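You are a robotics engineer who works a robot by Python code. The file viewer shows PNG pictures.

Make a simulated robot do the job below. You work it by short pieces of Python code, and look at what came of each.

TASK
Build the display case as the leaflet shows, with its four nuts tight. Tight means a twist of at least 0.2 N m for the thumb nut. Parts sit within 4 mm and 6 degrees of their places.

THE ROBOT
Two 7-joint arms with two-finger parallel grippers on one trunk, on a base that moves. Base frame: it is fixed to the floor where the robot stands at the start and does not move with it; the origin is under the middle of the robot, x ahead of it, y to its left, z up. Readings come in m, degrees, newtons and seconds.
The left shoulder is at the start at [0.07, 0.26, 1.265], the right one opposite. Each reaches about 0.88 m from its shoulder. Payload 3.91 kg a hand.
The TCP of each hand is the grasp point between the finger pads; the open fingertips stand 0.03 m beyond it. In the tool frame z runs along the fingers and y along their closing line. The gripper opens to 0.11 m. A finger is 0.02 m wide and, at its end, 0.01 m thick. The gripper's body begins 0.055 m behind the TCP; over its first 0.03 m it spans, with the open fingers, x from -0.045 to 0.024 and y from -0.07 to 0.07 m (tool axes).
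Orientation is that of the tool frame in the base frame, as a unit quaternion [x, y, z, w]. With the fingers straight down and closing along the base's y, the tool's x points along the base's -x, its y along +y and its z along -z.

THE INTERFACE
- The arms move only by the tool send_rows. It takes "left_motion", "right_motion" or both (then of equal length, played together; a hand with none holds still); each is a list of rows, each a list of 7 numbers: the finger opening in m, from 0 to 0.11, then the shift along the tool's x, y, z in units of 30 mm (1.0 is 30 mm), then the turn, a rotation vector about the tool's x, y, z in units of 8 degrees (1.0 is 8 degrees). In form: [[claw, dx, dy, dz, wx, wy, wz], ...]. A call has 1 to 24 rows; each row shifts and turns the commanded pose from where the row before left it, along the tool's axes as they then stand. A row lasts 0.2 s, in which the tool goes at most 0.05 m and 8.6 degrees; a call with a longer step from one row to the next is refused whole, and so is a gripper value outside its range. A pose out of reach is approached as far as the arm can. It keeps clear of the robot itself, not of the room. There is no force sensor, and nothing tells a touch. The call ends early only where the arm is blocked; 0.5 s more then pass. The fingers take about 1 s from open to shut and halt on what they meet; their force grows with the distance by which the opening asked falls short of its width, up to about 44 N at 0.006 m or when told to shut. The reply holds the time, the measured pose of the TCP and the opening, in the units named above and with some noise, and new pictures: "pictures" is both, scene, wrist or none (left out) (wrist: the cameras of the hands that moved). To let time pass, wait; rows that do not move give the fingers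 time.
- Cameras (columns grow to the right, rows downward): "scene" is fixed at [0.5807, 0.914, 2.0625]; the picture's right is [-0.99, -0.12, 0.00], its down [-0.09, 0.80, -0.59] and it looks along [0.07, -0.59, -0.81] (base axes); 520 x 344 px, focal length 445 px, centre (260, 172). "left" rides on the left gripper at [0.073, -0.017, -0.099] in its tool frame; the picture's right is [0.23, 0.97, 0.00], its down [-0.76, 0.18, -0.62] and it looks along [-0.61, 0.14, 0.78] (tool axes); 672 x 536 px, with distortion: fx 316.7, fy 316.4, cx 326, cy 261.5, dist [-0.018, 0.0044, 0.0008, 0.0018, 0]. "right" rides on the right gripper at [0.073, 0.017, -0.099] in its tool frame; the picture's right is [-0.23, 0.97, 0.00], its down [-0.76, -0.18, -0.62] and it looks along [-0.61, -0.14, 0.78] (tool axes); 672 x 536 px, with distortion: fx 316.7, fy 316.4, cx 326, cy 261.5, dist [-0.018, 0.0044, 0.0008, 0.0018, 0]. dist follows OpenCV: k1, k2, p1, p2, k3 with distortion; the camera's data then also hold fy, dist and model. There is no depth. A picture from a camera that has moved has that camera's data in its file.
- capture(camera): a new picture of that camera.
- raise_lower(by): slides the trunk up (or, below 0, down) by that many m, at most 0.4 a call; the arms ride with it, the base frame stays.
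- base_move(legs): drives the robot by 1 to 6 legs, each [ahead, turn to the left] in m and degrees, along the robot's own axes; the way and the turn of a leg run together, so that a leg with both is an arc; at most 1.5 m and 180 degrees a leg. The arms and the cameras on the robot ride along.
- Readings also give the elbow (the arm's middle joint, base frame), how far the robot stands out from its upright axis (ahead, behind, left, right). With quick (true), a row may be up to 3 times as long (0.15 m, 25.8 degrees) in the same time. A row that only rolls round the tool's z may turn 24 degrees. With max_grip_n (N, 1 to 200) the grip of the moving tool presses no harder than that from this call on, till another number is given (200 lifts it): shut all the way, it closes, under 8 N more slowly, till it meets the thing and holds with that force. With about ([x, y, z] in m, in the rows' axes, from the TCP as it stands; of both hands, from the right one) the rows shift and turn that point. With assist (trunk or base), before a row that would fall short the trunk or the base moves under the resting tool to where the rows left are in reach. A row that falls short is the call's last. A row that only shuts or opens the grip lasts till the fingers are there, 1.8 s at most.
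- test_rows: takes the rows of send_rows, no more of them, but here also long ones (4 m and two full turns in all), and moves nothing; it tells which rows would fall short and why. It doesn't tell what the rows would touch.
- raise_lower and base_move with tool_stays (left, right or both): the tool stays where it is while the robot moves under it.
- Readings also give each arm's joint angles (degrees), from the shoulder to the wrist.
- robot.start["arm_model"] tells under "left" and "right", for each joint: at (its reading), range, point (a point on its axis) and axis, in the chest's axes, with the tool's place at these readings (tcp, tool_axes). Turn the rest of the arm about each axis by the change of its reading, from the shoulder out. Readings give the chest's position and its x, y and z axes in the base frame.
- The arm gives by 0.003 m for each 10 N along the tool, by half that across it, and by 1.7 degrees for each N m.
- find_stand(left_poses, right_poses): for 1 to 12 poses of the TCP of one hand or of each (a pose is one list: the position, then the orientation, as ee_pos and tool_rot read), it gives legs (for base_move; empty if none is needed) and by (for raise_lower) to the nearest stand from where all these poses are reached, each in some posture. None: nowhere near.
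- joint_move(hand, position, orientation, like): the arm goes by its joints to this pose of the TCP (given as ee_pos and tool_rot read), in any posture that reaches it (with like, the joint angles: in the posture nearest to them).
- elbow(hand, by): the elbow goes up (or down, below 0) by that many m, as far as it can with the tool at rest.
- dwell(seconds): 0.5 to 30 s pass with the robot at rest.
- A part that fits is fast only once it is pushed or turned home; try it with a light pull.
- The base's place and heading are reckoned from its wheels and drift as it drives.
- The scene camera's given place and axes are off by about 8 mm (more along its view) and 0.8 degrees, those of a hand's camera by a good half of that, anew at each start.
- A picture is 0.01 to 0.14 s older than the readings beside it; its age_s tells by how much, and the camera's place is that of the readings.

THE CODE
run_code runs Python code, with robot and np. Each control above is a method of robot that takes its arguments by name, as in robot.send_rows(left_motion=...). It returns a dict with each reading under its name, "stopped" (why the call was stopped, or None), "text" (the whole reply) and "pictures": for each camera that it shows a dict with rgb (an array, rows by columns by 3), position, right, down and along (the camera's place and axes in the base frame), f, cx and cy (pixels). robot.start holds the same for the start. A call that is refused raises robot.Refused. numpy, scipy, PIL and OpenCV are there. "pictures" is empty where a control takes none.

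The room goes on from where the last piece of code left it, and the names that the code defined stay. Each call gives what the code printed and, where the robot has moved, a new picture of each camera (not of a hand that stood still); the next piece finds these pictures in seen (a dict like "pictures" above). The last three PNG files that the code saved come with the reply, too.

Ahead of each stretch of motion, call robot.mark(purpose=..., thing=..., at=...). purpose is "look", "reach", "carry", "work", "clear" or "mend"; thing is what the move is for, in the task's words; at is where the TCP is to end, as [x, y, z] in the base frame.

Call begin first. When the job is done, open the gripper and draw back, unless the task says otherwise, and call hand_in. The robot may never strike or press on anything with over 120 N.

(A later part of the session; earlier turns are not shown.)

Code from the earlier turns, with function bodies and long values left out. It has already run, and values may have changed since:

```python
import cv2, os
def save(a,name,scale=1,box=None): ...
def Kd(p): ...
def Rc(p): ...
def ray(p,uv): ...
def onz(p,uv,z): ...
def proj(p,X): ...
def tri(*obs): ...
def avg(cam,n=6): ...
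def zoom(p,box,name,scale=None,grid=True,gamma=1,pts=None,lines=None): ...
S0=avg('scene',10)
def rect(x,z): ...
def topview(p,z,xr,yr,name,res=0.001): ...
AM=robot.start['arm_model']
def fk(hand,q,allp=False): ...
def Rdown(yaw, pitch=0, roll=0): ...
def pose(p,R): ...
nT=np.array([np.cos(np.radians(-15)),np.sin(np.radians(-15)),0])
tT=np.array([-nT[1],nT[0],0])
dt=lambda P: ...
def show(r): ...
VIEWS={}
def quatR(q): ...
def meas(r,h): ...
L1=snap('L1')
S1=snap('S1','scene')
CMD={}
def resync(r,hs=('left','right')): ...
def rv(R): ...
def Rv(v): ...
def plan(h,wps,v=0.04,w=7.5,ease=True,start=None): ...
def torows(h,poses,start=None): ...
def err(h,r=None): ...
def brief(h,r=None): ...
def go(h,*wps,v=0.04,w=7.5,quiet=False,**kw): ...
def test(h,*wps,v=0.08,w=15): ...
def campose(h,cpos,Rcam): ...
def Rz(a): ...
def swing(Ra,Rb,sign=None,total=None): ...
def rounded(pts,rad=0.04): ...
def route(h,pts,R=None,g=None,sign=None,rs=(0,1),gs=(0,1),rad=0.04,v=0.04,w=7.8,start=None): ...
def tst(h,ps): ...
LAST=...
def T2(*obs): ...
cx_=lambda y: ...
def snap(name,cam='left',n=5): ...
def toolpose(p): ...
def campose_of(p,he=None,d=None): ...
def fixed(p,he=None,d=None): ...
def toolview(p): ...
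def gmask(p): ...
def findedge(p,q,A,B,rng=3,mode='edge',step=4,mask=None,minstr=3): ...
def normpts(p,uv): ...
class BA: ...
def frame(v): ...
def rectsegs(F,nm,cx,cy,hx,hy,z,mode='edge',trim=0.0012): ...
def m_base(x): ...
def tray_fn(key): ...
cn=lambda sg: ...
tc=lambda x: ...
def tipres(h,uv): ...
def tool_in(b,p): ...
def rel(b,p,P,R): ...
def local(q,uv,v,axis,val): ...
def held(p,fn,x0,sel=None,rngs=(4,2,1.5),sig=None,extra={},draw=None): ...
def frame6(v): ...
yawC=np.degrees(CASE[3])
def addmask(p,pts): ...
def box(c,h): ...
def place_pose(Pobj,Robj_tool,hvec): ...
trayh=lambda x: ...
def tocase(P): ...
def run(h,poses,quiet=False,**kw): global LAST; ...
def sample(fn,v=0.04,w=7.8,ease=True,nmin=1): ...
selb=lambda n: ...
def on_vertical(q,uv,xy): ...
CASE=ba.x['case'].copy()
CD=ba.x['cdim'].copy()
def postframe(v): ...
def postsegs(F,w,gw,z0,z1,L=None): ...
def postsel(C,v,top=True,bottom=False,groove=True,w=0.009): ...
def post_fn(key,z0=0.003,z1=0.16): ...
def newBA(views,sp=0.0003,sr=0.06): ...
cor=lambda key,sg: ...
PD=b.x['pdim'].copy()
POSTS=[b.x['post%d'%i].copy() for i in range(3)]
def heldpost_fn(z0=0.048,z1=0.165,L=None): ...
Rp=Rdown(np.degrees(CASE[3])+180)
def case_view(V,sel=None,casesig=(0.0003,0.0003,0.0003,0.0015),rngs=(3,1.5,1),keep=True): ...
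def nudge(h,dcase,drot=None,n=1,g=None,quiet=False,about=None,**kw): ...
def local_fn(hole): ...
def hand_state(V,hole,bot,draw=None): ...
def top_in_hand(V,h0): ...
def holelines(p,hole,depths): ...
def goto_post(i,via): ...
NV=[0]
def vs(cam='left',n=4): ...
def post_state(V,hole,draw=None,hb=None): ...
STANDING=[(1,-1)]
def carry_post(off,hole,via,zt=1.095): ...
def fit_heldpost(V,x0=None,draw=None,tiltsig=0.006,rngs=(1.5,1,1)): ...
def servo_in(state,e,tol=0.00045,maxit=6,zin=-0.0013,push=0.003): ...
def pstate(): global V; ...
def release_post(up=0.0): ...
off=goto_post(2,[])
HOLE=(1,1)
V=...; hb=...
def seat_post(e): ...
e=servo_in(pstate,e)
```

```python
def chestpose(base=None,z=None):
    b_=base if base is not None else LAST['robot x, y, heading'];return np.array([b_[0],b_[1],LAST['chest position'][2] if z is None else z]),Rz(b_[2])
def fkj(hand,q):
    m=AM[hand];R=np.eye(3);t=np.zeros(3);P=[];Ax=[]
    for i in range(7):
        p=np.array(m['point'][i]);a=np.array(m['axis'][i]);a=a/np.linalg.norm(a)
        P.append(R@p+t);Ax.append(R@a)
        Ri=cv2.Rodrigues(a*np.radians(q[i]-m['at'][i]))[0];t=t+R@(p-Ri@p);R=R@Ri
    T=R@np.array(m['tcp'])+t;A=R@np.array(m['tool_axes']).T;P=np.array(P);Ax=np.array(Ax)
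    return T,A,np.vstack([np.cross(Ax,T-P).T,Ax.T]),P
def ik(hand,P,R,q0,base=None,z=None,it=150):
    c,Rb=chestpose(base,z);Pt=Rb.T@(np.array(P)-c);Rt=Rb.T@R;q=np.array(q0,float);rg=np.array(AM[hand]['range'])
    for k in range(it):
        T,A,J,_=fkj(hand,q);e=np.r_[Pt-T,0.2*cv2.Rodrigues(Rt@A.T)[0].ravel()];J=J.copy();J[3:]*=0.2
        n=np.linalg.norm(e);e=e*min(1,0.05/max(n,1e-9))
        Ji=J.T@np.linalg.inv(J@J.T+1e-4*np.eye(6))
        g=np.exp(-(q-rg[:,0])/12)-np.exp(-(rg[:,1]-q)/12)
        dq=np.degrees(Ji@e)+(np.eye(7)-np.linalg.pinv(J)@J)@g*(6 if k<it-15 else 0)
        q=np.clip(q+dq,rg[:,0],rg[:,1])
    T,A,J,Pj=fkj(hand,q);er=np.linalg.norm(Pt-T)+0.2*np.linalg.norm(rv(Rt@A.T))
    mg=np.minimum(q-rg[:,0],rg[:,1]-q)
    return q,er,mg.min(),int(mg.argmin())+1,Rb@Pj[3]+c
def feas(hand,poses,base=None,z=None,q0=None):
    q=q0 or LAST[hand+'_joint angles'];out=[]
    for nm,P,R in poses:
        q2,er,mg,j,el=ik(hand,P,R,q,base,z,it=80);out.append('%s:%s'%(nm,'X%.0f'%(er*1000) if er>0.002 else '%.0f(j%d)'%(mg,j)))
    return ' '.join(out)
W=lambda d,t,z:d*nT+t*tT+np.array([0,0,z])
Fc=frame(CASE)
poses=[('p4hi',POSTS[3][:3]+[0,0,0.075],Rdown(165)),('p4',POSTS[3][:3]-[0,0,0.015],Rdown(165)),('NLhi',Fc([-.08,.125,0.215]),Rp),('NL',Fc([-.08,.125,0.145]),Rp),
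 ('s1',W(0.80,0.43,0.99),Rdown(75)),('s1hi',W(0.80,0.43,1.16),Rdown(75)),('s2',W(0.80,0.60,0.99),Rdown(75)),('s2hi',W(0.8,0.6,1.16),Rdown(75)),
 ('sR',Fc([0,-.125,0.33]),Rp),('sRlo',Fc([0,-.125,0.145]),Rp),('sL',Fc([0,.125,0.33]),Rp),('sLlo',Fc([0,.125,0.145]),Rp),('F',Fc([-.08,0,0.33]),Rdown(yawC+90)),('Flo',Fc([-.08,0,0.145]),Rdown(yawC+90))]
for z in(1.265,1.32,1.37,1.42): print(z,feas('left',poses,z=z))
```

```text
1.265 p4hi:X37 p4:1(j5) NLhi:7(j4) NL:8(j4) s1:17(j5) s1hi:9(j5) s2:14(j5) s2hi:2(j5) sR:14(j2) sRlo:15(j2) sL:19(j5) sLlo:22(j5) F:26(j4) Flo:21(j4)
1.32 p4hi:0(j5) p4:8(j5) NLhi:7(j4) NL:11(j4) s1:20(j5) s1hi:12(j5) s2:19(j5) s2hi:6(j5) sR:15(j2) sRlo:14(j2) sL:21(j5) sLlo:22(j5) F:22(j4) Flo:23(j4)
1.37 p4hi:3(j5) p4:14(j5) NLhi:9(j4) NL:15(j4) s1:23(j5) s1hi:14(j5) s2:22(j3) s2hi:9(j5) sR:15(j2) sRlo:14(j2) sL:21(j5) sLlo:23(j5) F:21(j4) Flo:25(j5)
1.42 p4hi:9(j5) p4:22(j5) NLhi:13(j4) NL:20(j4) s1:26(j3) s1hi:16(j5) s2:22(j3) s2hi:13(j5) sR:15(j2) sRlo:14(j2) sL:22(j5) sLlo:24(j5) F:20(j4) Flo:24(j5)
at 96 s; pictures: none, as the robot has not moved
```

```python
def lift(by,**kw):
    global LAST
    z0=LAST['chest position'][2];r=robot.raise_lower(by=by,**kw);LAST=r
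    for h in CMD:
        if kw.get('tool_stays') not in(h,'both'): CMD[h][0]=CMD[h][0]+[0,0,by]
        brief(h)
    return r
P=CMD['left'][0];robot.mark(purpose='clear',thing='post',at=list(map(float,P+[0,0,0.15])))
lift(0.15)
def goto_post(i):
    Pd=POSTS[i][:3]-[0,0,0.015]
    robot.mark(purpose='reach',thing='post',at=list(map(float,Pd)))
    ps=route('left',[[Pd[0],Pd[1],1.122],Pd+[0,0,0.055],Pd],Rdown(165),0.036,rad=0.02,rs=(0.1,0.7))
    if 'every' not in tst('left',ps): raise RuntimeError
    run('left',ps)
    V=snap('g%d'%i);b=newBA([V]);b.par('pdim',PD,1e-6);b.par('post',POSTS[i],[.0003]*3+[.003,.003,.01])
    f=post_fn('post');sel=postsel(b.posed(V)['position'],POSTS[i]);b.add(V,f,sel);b.fit((5,3,1.5))
    Pt,Rt=tool_in(b,V);off=Rt.T@(b.x['post'][:3]-Pt);print('top in tool',(off*1000).round(1),[round(float(np.sqrt(np.mean(d**2))),2) for d in b.res(b.x,True)])
    b.draw(V,(260,90,400,330),'a.png');return off
off=goto_post(3);HOLE=(-1,1)
```

```text
left t 98.0 pos [0.7219, 0.0908, 1.1731] err mm [-0.9 -2.1 -1.3] deg [-0.11  0.03  0.08] grip 0.0357 q [111.6, 26.2, -123.3, 99.9, -63.6, 15.1, -9.2] chest z 1.4148 
right t 98.0 pos [0.3333, -0.0437, 1.296] err mm [ 0.8 -0.6 -1.3] deg [0.   0.   0.14] grip 0.1096 q [129.1, 14.1, -95.8, 143.8, -60.3, 25.0, -135.7] chest z 1.4148 
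14 every row is in reach
left t 101.6 pos [0.8025, 0.4505, 1.0261] err mm [-0.2 -1.8 -0.4] deg [-0.13 -0.1  -0.29] grip 0.0357 q [94.4, 73.8, -122.9, 94.4, -61.1, -0.8, -50.6] chest z 1.4118 
    cam-cmd [-0.6 -0.5 -0.9] [-0.2  -0.11 -0.42]
g3 cam-cmd [-0.8 -0.8 -0.8] [-0.2  -0.11 -0.42]
top in tool [ -0.4  -1.1 -15.6] [0.3]
at 102 s; pictures: scene, right, left, a.png
```

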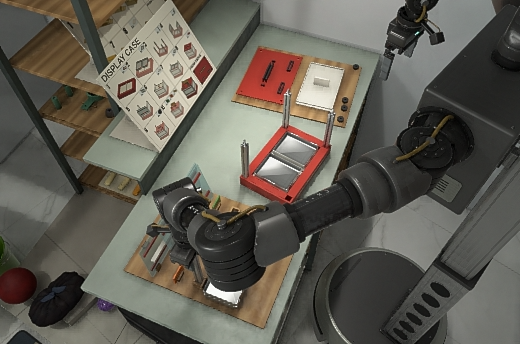

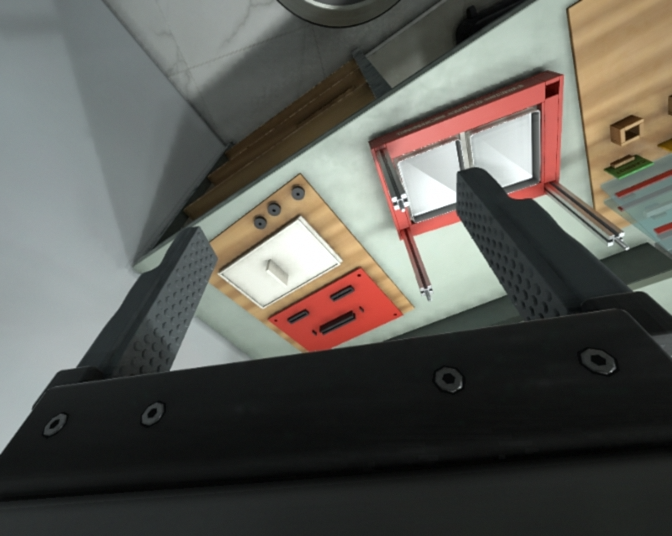

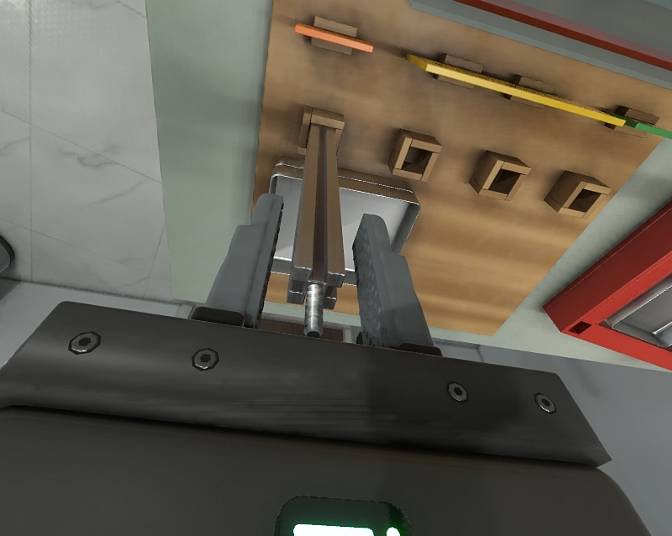

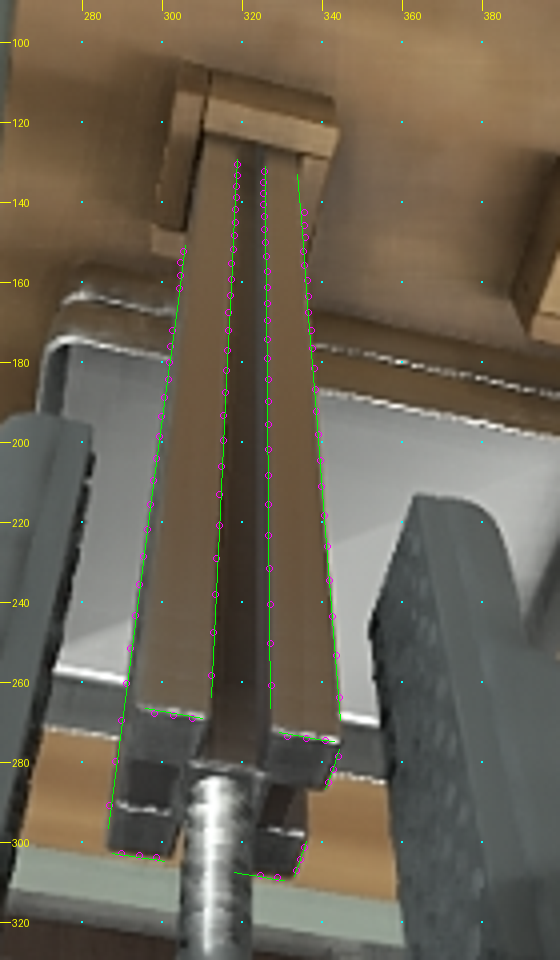

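```python
e,a,bot,hb=carry_post(off,HOLE,[],zt=1.103);V=VIEWS['v%d'%NV[0]];fit_heldpost(V,draw=(295,100,355,145))
```

```text
left t 102.9 pos [0.802, 0.4505, 1.0259] err mm [-0.5 -2.7 -0.6] deg [-0.   -0.   -0.17] grip 0.0176 q [94.3, 73.6, -122.9, 94.4, -61.3, -1.0, -50.1] chest z 1.4119 
    cam-cmd [-0.9 -1.4 -1.2] [ 0.07 -0.07 -0.15]
16 every row is in reach
left t 106.6 pos [0.5796, 0.1586, 1.0699] err mm [ 0.  -1.2 -1.3] deg [ 0.34 -0.08  0.08] grip 0.0176 q [93.8, 28.6, -116.2, 128.2, -68.7, -12.0, 15.9] chest z 1.4175 
    cam-cmd [ 0.1 -1.2 -1. ] [ 0.2  -0.09  0.1 ]
held post [  0.9    0.16 -16.45   1.88   2.64  -1.26] foot [  1.41  -0.21 180.05] [0.17]
foot-hole mm [ 2.92 -0.09  6.84] tilt/yaw [ 0.31 -0.2   0.22] res [(69, 0.32), (8, 0.06)] case d [-0.1  0.1 -0.  -0.1]
held post [  0.9    0.16 -16.45   1.88   2.64  -1.26] foot [  1.41  -0.21 180.05] [0.17]
at 107 s; pictures: scene, left, a.png, b.png
```

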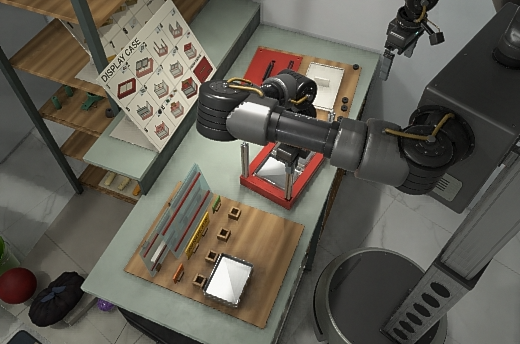

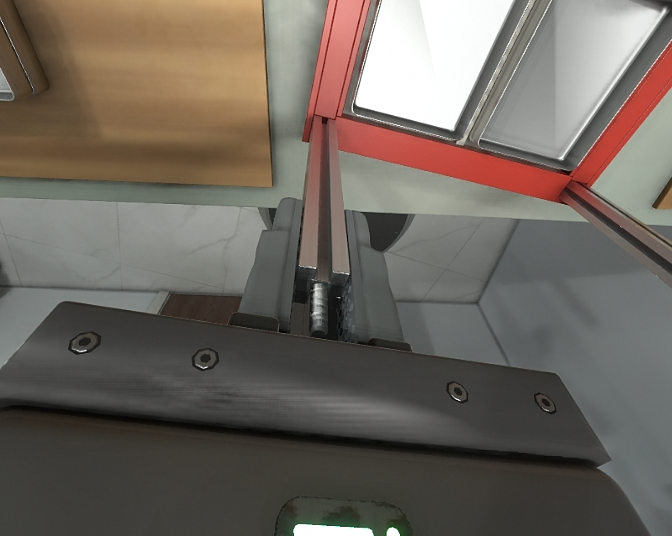

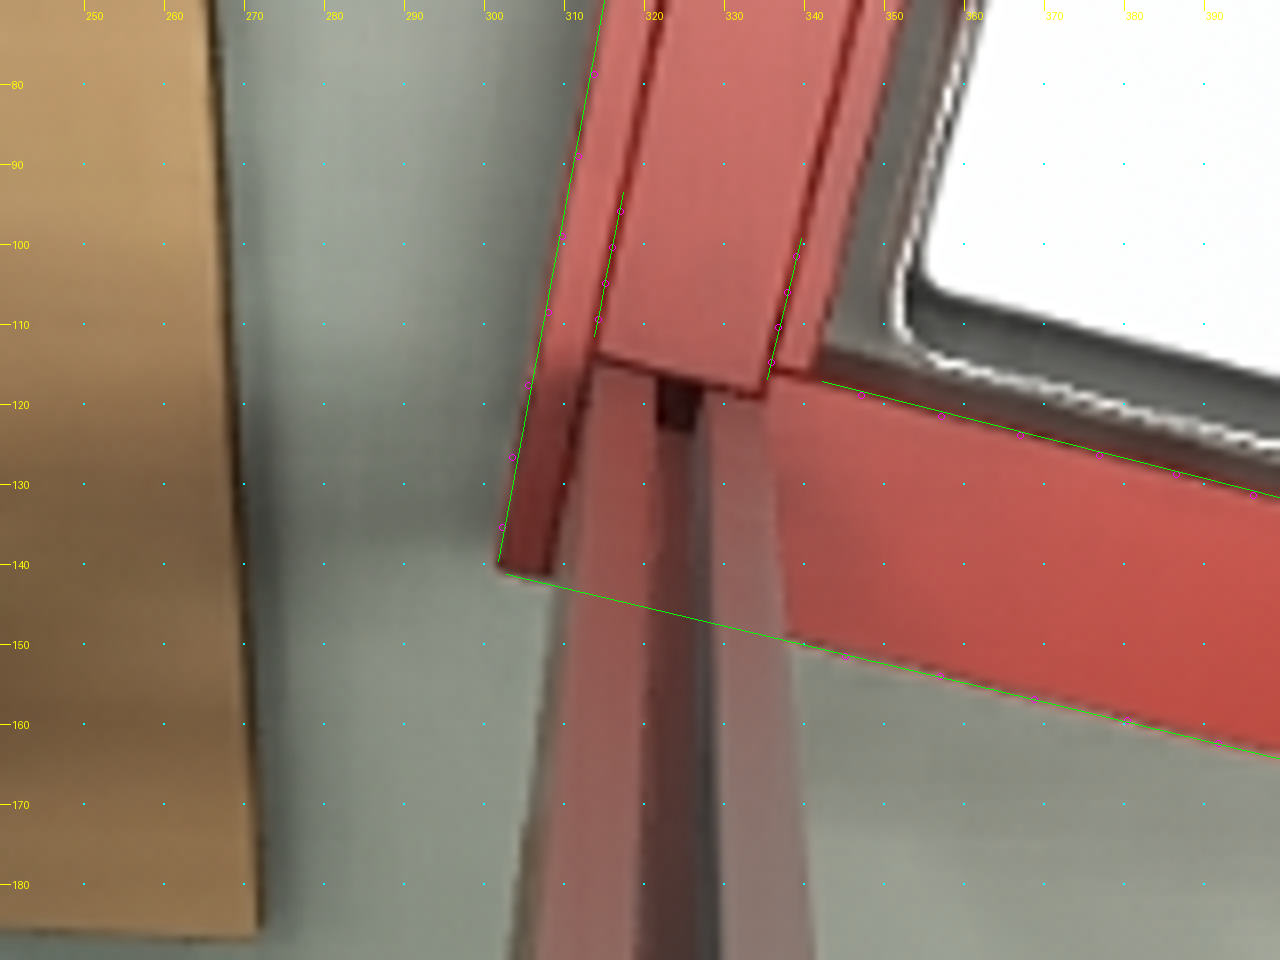

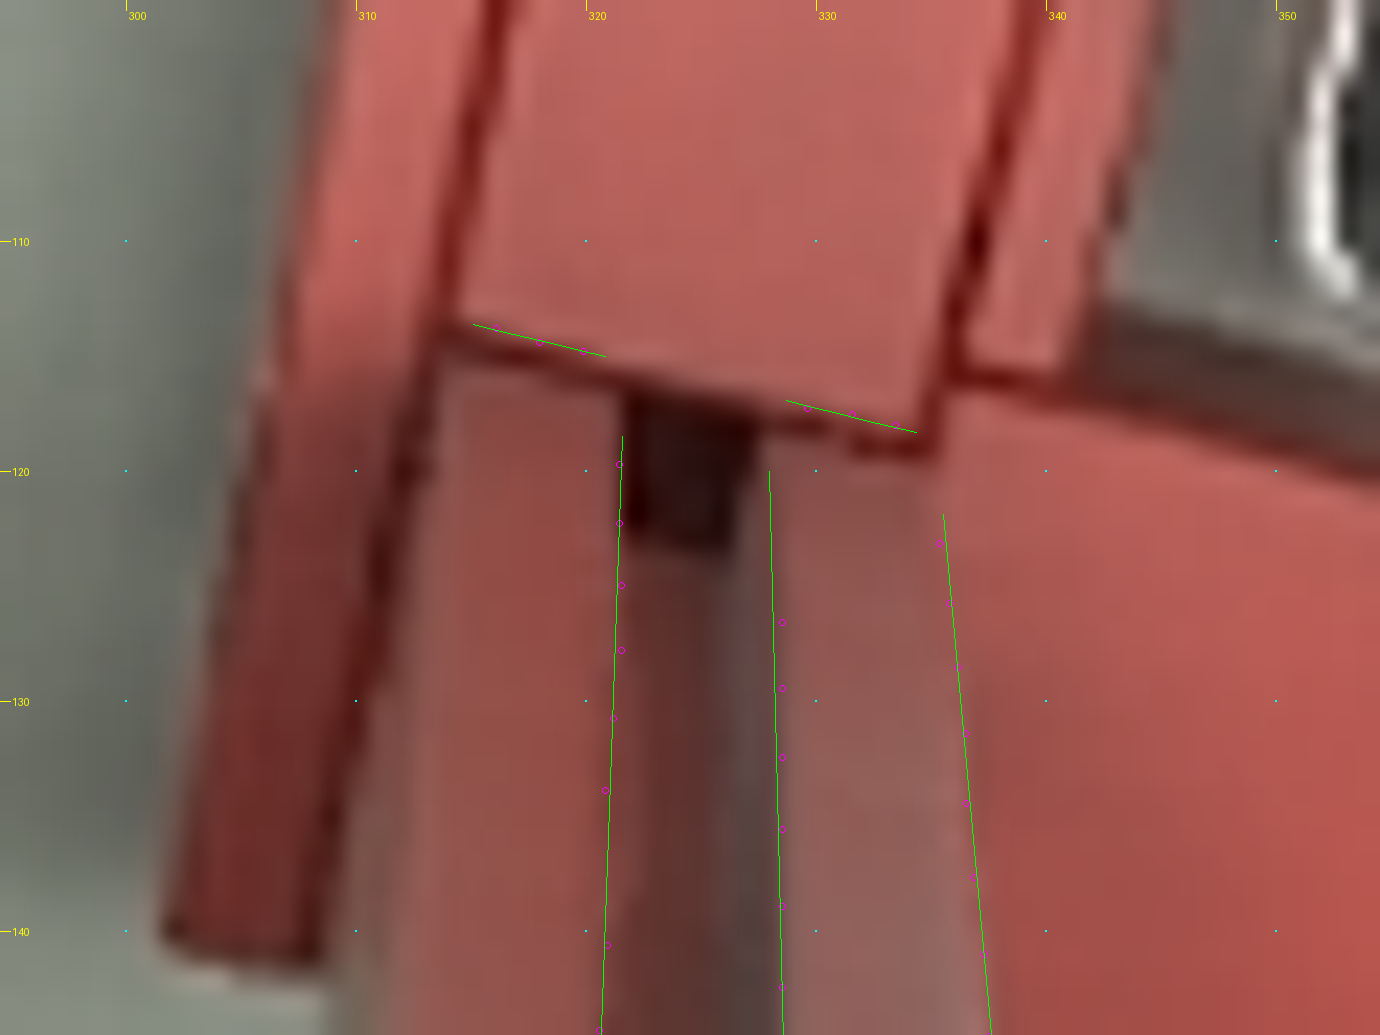

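```python
hb=(hb[0],np.array([0.00025,-0.0001,0.18005]),None);e=post_state(V,HOLE,hb=hb)[0]
e=servo_in(pstate,e)
if e[2]<-0.0013:
    e=seat_post(e);top_in_hand(V,hb[0])
    if e[2]<-0.0345: release_post();STANDING.append(HOLE)
R2=snap('R2','right');S2=snap('S2','scene')
zoom(S2,(120,150,250,300),'a.png');zoom(R2,(590,130,672,280),'b.png');zoom(L1,(380,250,640,350),'c.png',gamma=1.3)
```

```text
foot-hole mm [ 1.8  -0.2   6.89] tilt/yaw [ 0.32 -0.2   0.22] res [(70, 0.32), (8, 0.06)] case d [-0.  0. -0.  0.]
foot-hole mm [-0.5  -0.74  0.24] tilt/yaw [ 0.34 -0.27  0.23] res [(68, 0.33), (8, 0.09)] case d [-0.  0. -0. -0.]
foot-hole mm [-0.41 -0.48  0.59] tilt/yaw [ 0.34 -0.26  0.21] res [(66, 0.3), (8, 0.06)] case d [-0.  0. -0.  0.]
foot-hole mm [0.24 1.1  1.49] tilt/yaw [ 0.37 -0.15  0.25] res [(69, 0.31), (8, 0.11)] case d [-0.  -0.1 -0.1  0.4]
foot-hole mm [-0.51 -0.33  0.59] tilt/yaw [ 0.4  -0.29  0.18] res [(68, 0.31), (8, 0.05)] case d [-0.   0.1  0.  -0.1]
foot-hole mm [0.27 0.47 0.81] tilt/yaw [ 0.37 -0.15  0.17] res [(67, 0.29), (8, 0.09)] case d [ 0.   0.1 -0.  -0.3]
foot-hole mm [0.45 0.51 0.86] tilt/yaw [ 0.36 -0.17  0.18] res [(67, 0.29), (8, 0.09)] case d [ 0.   0.1 -0.  -0.3]
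R2 cam-cmd [-1.  -1.6  1.1] [ 0.11  0.13 -0.07]
at 110 s; pictures: scene, left, a.png, b.png, c.png
```

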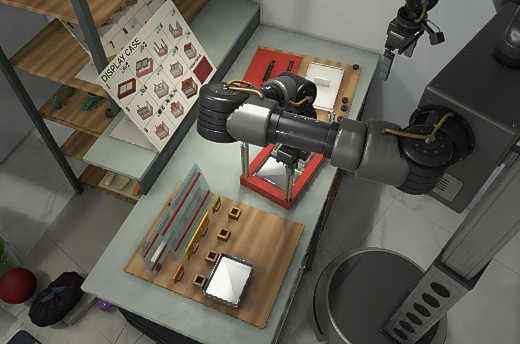

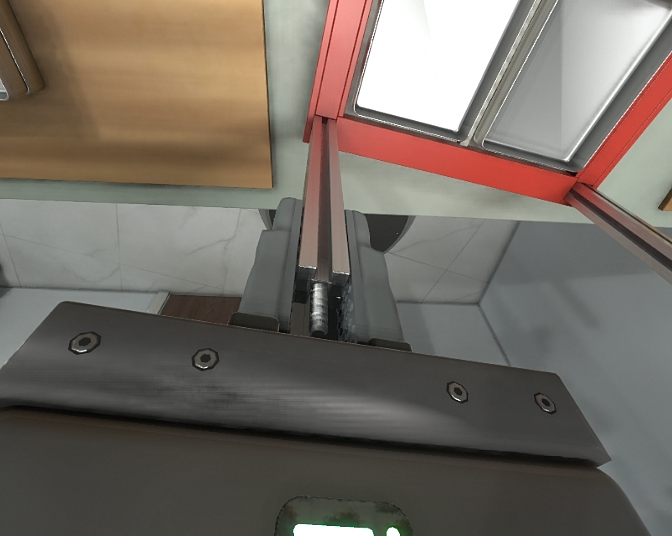

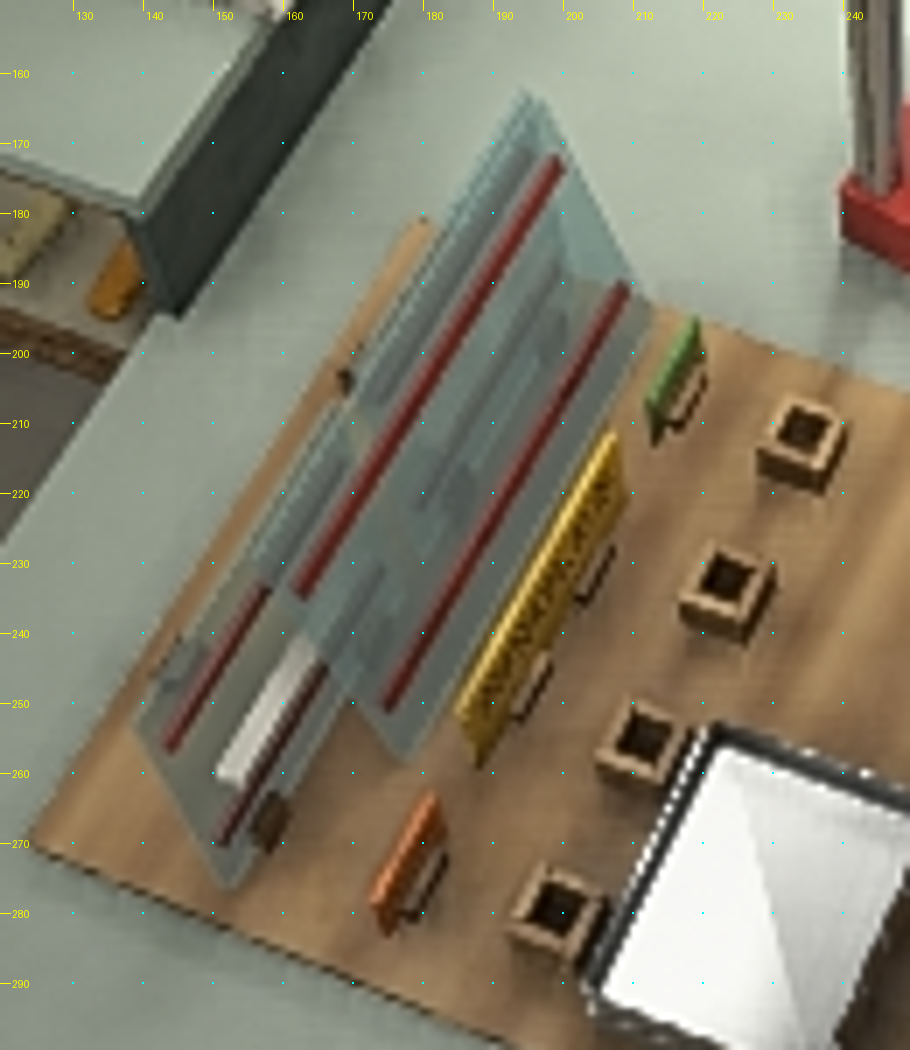

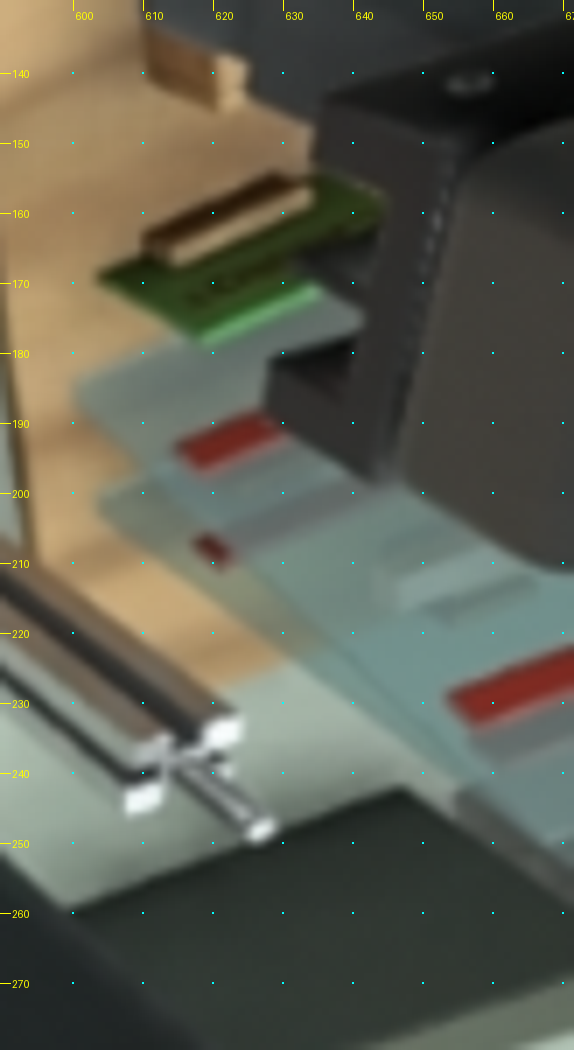

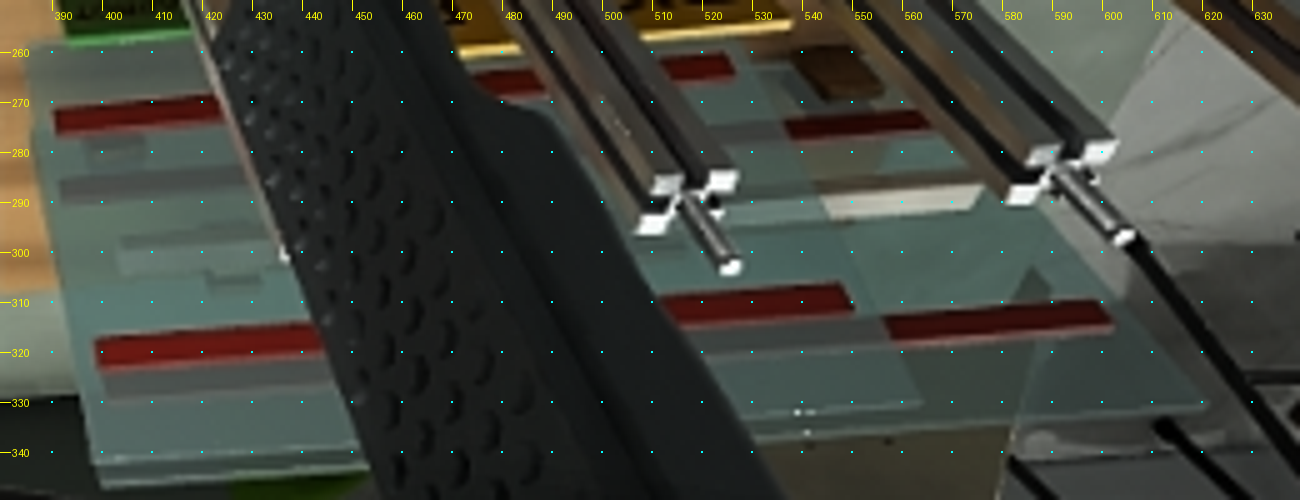

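```python
nudge('left',[-e[0],-e[1],-0.0035],n=2);e=pstate()
if e[2]<-0.0013:
    e=seat_post(e);top_in_hand(V,hb[0])
    if e[2]<-0.0345: release_post();STANDING.append(HOLE)
```

```text
left t 111.2 pos [0.5787, 0.1587, 1.0609] err mm [ 0.4 -1.3 -0.7] deg [ 0.42 -0.21  0.08] grip 0.0176 q [92.5, 28.5, -116.6, 127.7, -68.4, -13.4, 15.4] chest z 1.4182 
    cam-cmd [ 0.5 -2.2 -1.5] [ 0.16 -0.21  0.11]
foot-hole mm [-0.08 -0.15 -2.21] tilt/yaw [ 0.34 -0.23  0.17] res [(66, 0.3), (8, 0.06)] case d [ 0.  -0.1 -0.1  0. ]
left t 112.9 pos [0.5778, 0.1606, 1.0281] err mm [-0.5  0.6  3.4] deg [ 0.26 -0.41 -0.03] grip 0.0176 q [87.6, 28.3, -117.7, 123.8, -66.8, -17.4, 11.7] chest z 1.417 
    cam-cmd [-0.  -0.7  3.9] [ 0.21 -0.25  0.1 ]
foot-hole mm [ -0.27   0.24 -35.49] tilt/yaw [ 0.46 -0.3   0.17] res [(64, 0.35), (8, 0.11)] case d [-0.   0.1  0.1 -0.1]
   top in hand [  0.89   0.17 -16.48   1.73   2.63  -2.07]
at 114 s; pictures: scene, left
```

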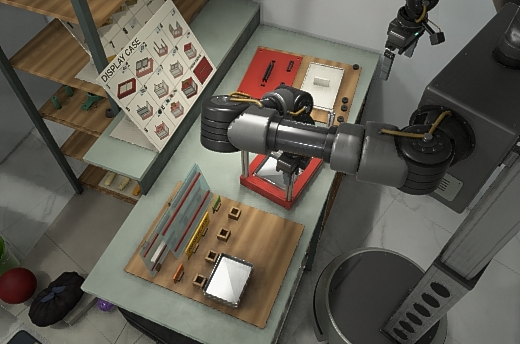

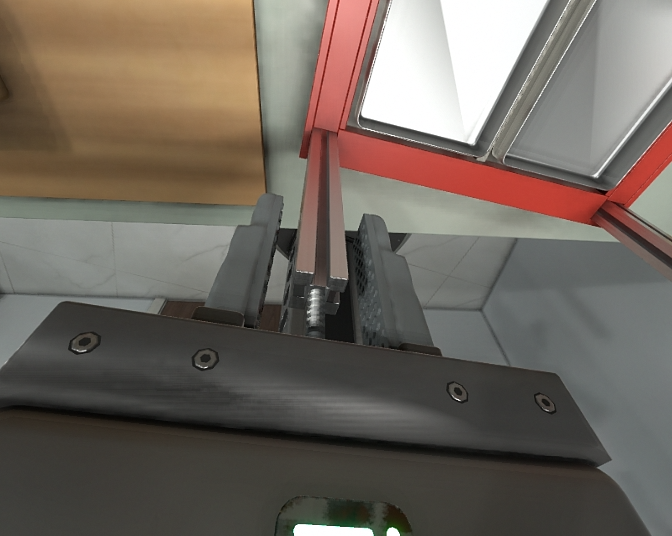

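```python
b=BA();b.par('case',CASE,1e-6);b.par('cdim',CD,1e-6);b.view(S0,0.008,0.8)
b.par('pdim',PD,1e-6)
cn=lambda sg:(lambda x:frame(x['case'])([[a*x['cdim'][2],b_*x['cdim'][3],0] for a,b_ in sg]))
b.addpt(S0,cn([(-1,-1),(-1,1),(1,1),(1,-1)]),[(325.2,145.3),(288,197.3),(245.5,175),(285,126)],0.7)
b.addpt(S0,lambda x:[v_[:3] for v_ in POSTS],[(231.3,180),(219.3,202.7),(206,227),(192,253.3)],0.7)
b.solve();b.add(S0,m_base,lambda n:n[0] in 'ohp');b.fit((2,1));b.report(['v_S0']);S0['d']=b.x['v_S0'].copy();S2['d']=S0['d'];S1['d']=S0['d']
qS=fixed(S2);qL=fixed(L1)
def TT(*obs):
    X,e=tri(*obs);print('d,t,z',dt(X)[0],np.array(e).ravel());return X
print('front pane upper stripe R,L ; lower stripe R,L')
TT((qS,(199.3,172.3)),(qL,(398.8,320)));TT((qS,(162.3,234.5)),(qL,(549,308.7)))
TT((qS,(208.7,190.3)),(qL,(390.7,274)));TT((qS,(174.7,250.7)),(qL,(525.7,262.3)))
print('left side pane: upper stripe L end, lower stripe L end, top corner, ledge');
TT((qS,(143.3,256.7)),(qL,(600.7,312)));TT((qS,(151.3,270)),(qL,(564,273.3)));TT((qS,(138.3,253)),(qL,(621.5,330.7)));TT((qS,(153.5,261.7)),(qL,(576,286.7)))
print('right side top corner');TT((qS,(194.7,162.5)),(qL,(399.7,347)))
```

```text
v_S0 [ 0.06 -6.09 -3.98  9.6   5.54  4.22] +- [4.59 2.92 4.89 3.11 3.63 2.03]
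[('S0', 140, 0.25), ('S0', 8, 0.19), ('S0', 8, 0.13)]
front pane upper stripe R,L ; lower stripe R,L
d,t,z [0.7827 0.371  0.9661] [ 0.1  0.2 -0.2  0.4]
d,t,z [0.7824 0.5973 0.9672] [ 0.1  0.1 -0.1  0.3]
d,t,z [0.7593 0.3717 0.8822] [ 0.1  0.1 -0.1  0.2]
d,t,z [0.7586 0.5968 0.8835] [ 0.2  0.1 -0.1  0.3]
left side pane: upper stripe L end, lower stripe L end, top corner, ledge
d,t,z [0.795  0.6753 0.971 ] [ 0.1  0.1 -0.1  0.3]
d,t,z [0.7931 0.6723 0.8807] [-0.  -0.1  0.1 -0.2]
d,t,z [0.7973 0.6824 1.0057] [ 0.1  0.1 -0.1  0.3]
d,t,z [0.7823 0.6623 0.9251] [-0.1 -0.2  0.1 -0.3]
right side top corner
d,t,z [0.796  0.3664 1.0053] [-0.  -0.3  0.3 -0.5]
at 114 s; pictures: none, as the robot has not moved
```

```python
zoom(VIEWS['g2'],(200,0,672,140),'a.png',3,gamma=0.8)
zoom(VIEWS['t1'],(0,60,120,280),'b.png',5,gamma=0.8)
zoom(S2,(130,170,215,285),'c.png',9,gamma=0.8)
print(dt(fixed(VIEWS['g3'])['position']))
for uv in[(145,245),(169,203),(158,266),(198,197),(185,220),(178,240)]:
    print(uv,[dt(onz(qS,uv,z))[0].round(3) for z in(0.85,0.88,0.93)])
```

```text
[[0.7339 0.6579 1.1232]]
(145, 245) [array([0.862, 0.601, 0.85 ]), array([0.849, 0.612, 0.88 ]), array([0.827, 0.629, 0.93 ])]
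(169, 203) [array([0.867, 0.444, 0.85 ]), array([0.854, 0.459, 0.88 ]), array([0.831, 0.483, 0.93 ])]
(158, 266) [array([0.793, 0.645, 0.85 ]), array([0.782, 0.655, 0.88 ]), array([0.762, 0.67 , 0.93 ])]
(198, 197) [array([0.792, 0.39 , 0.85 ]), array([0.781, 0.405, 0.88 ]), array([0.761, 0.432, 0.93 ])]
(185, 220) [array([0.792, 0.48 , 0.85 ]), array([0.78 , 0.494, 0.88 ]), array([0.761, 0.516, 0.93 ])]
(178, 240) [array([0.779, 0.549, 0.85 ]), array([0.768, 0.561, 0.88 ]), array([0.749, 0.581, 0.93 ])]
at 114 s; pictures: a.png, b.png, c.png
```

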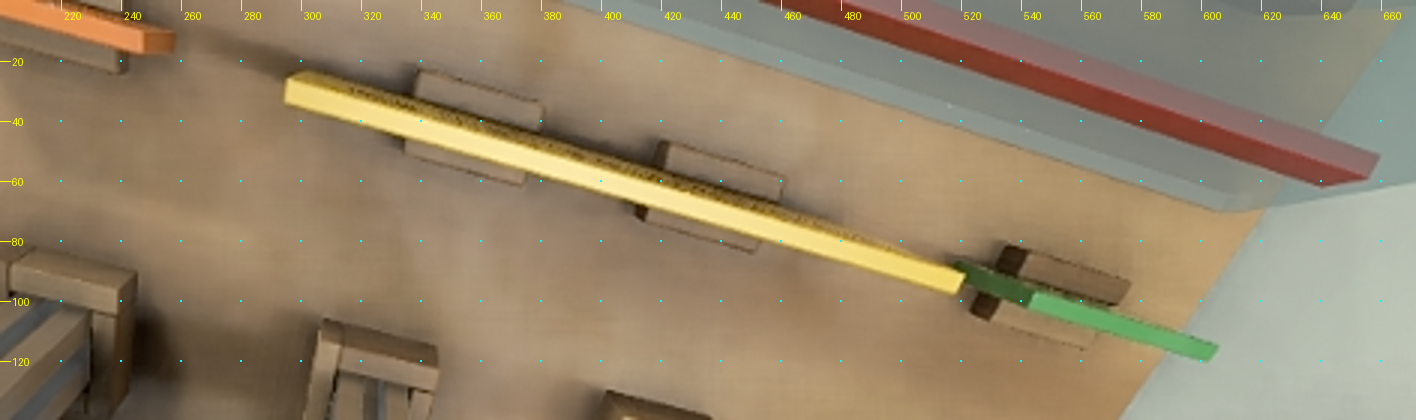

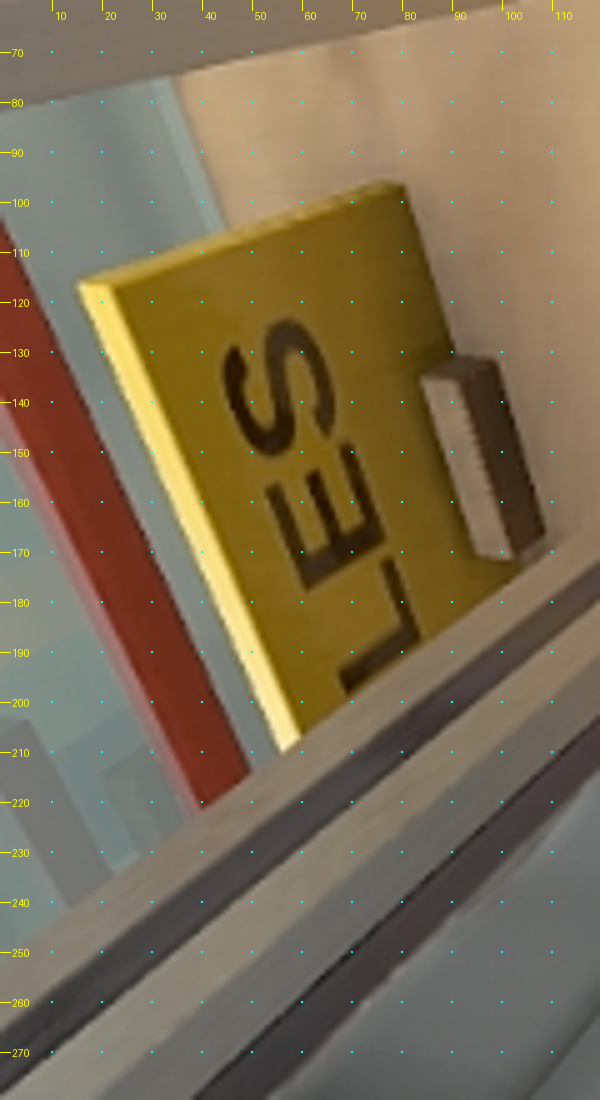

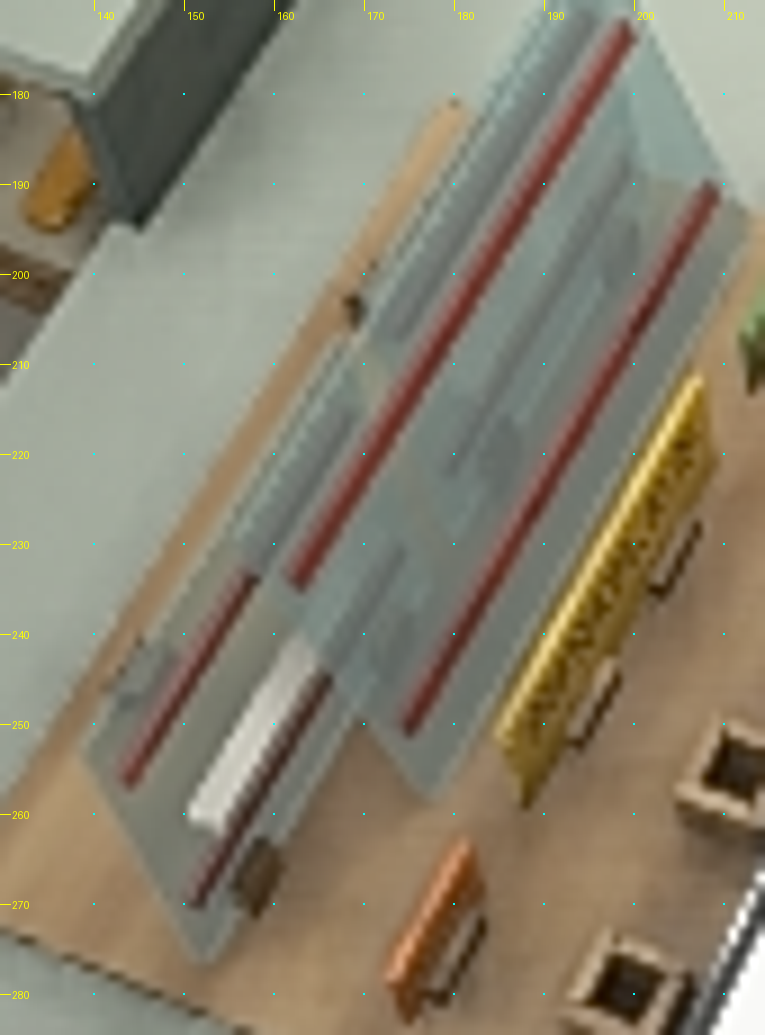

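```python
P=CMD['left'][0];tgt=W(0.797,0.63,1.065)
robot.mark(purpose='clear',thing='post',at=list(map(float,P+[0,0,0.09])))
ps=route('left',[[P[0],P[1],1.125],tgt+[-0.04,-0.04,0.06],tgt],Rdown(255),0.03,rad=0.03,rs=(0.18,0.95),sign=-1)
if 'every' in tst('left',ps):
    robot.mark(purpose='reach',thing='side pane',at=list(map(float,W(0.797,0.63,0.995))))
    run('left',ps);V=snap('s1');zoom(V,(130,0,530,330),'a.png',3)
```

```text
19 every row is in reach
left t 118.0 pos [0.9326, 0.3992, 1.0635] err mm [-0.3 -3.1 -1.5] deg [-0.23  0.11  0.21] grip 0.0304 q [92.7, 53.0, -120.7, 55.7, -66.7, 17.2, 25.8] chest z 1.4109 
    cam-cmd [-0.3 -3.8 -1.7] [-0.2   0.1   0.12]
s1 cam-cmd [-0.3 -3.5 -2. ] [-0.2   0.1   0.12]
at 118 s; pictures: scene, left, a.png
```

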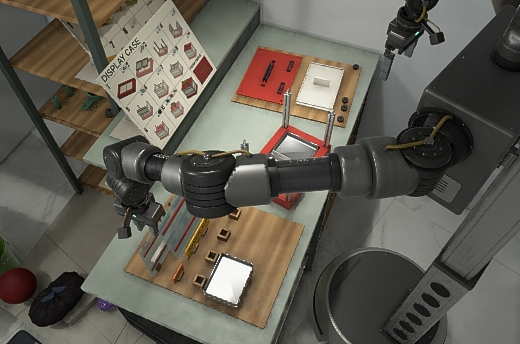

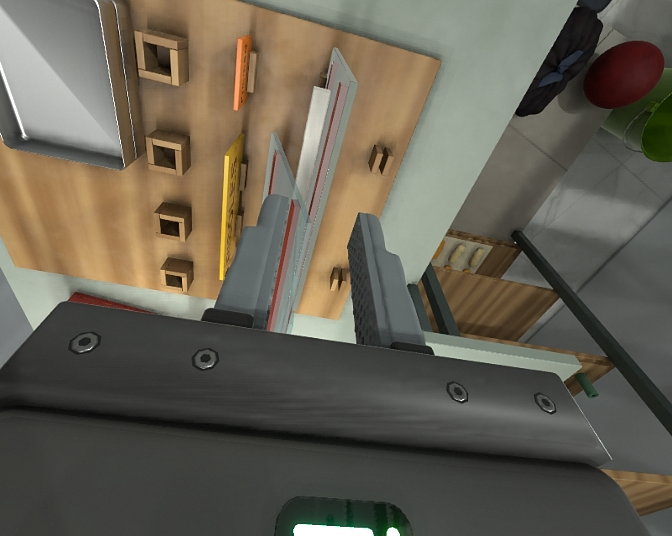

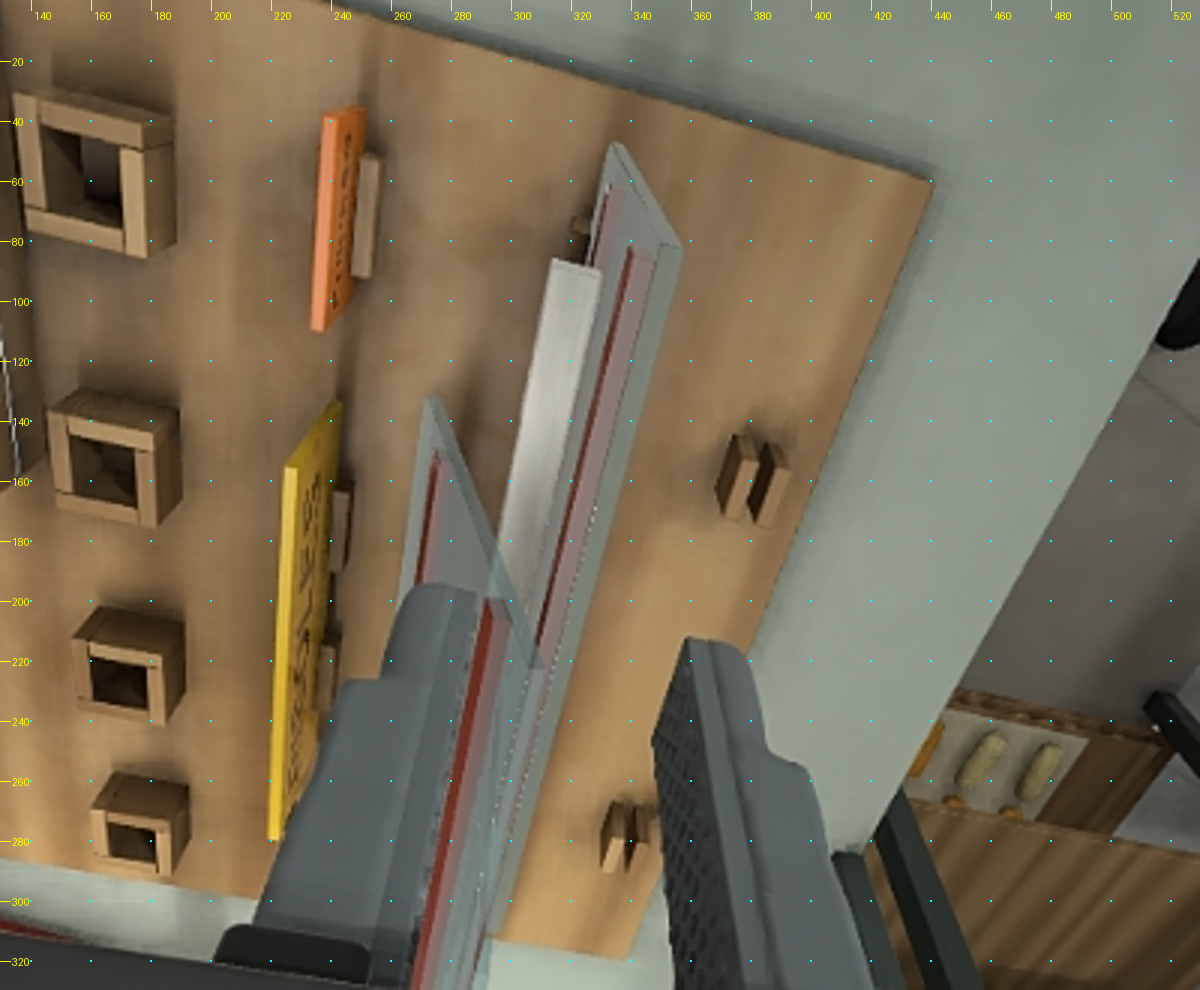

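```python
s1=V
zoom(s1,(300,40,370,120),'a.png',13);zoom(s1,(260,120,330,240),'b.png',9);zoom(L1,(520,255,630,345),'c.png',11,gamma=1.2)
```

```text
at 118 s; pictures: a.png, b.png, c.png
```

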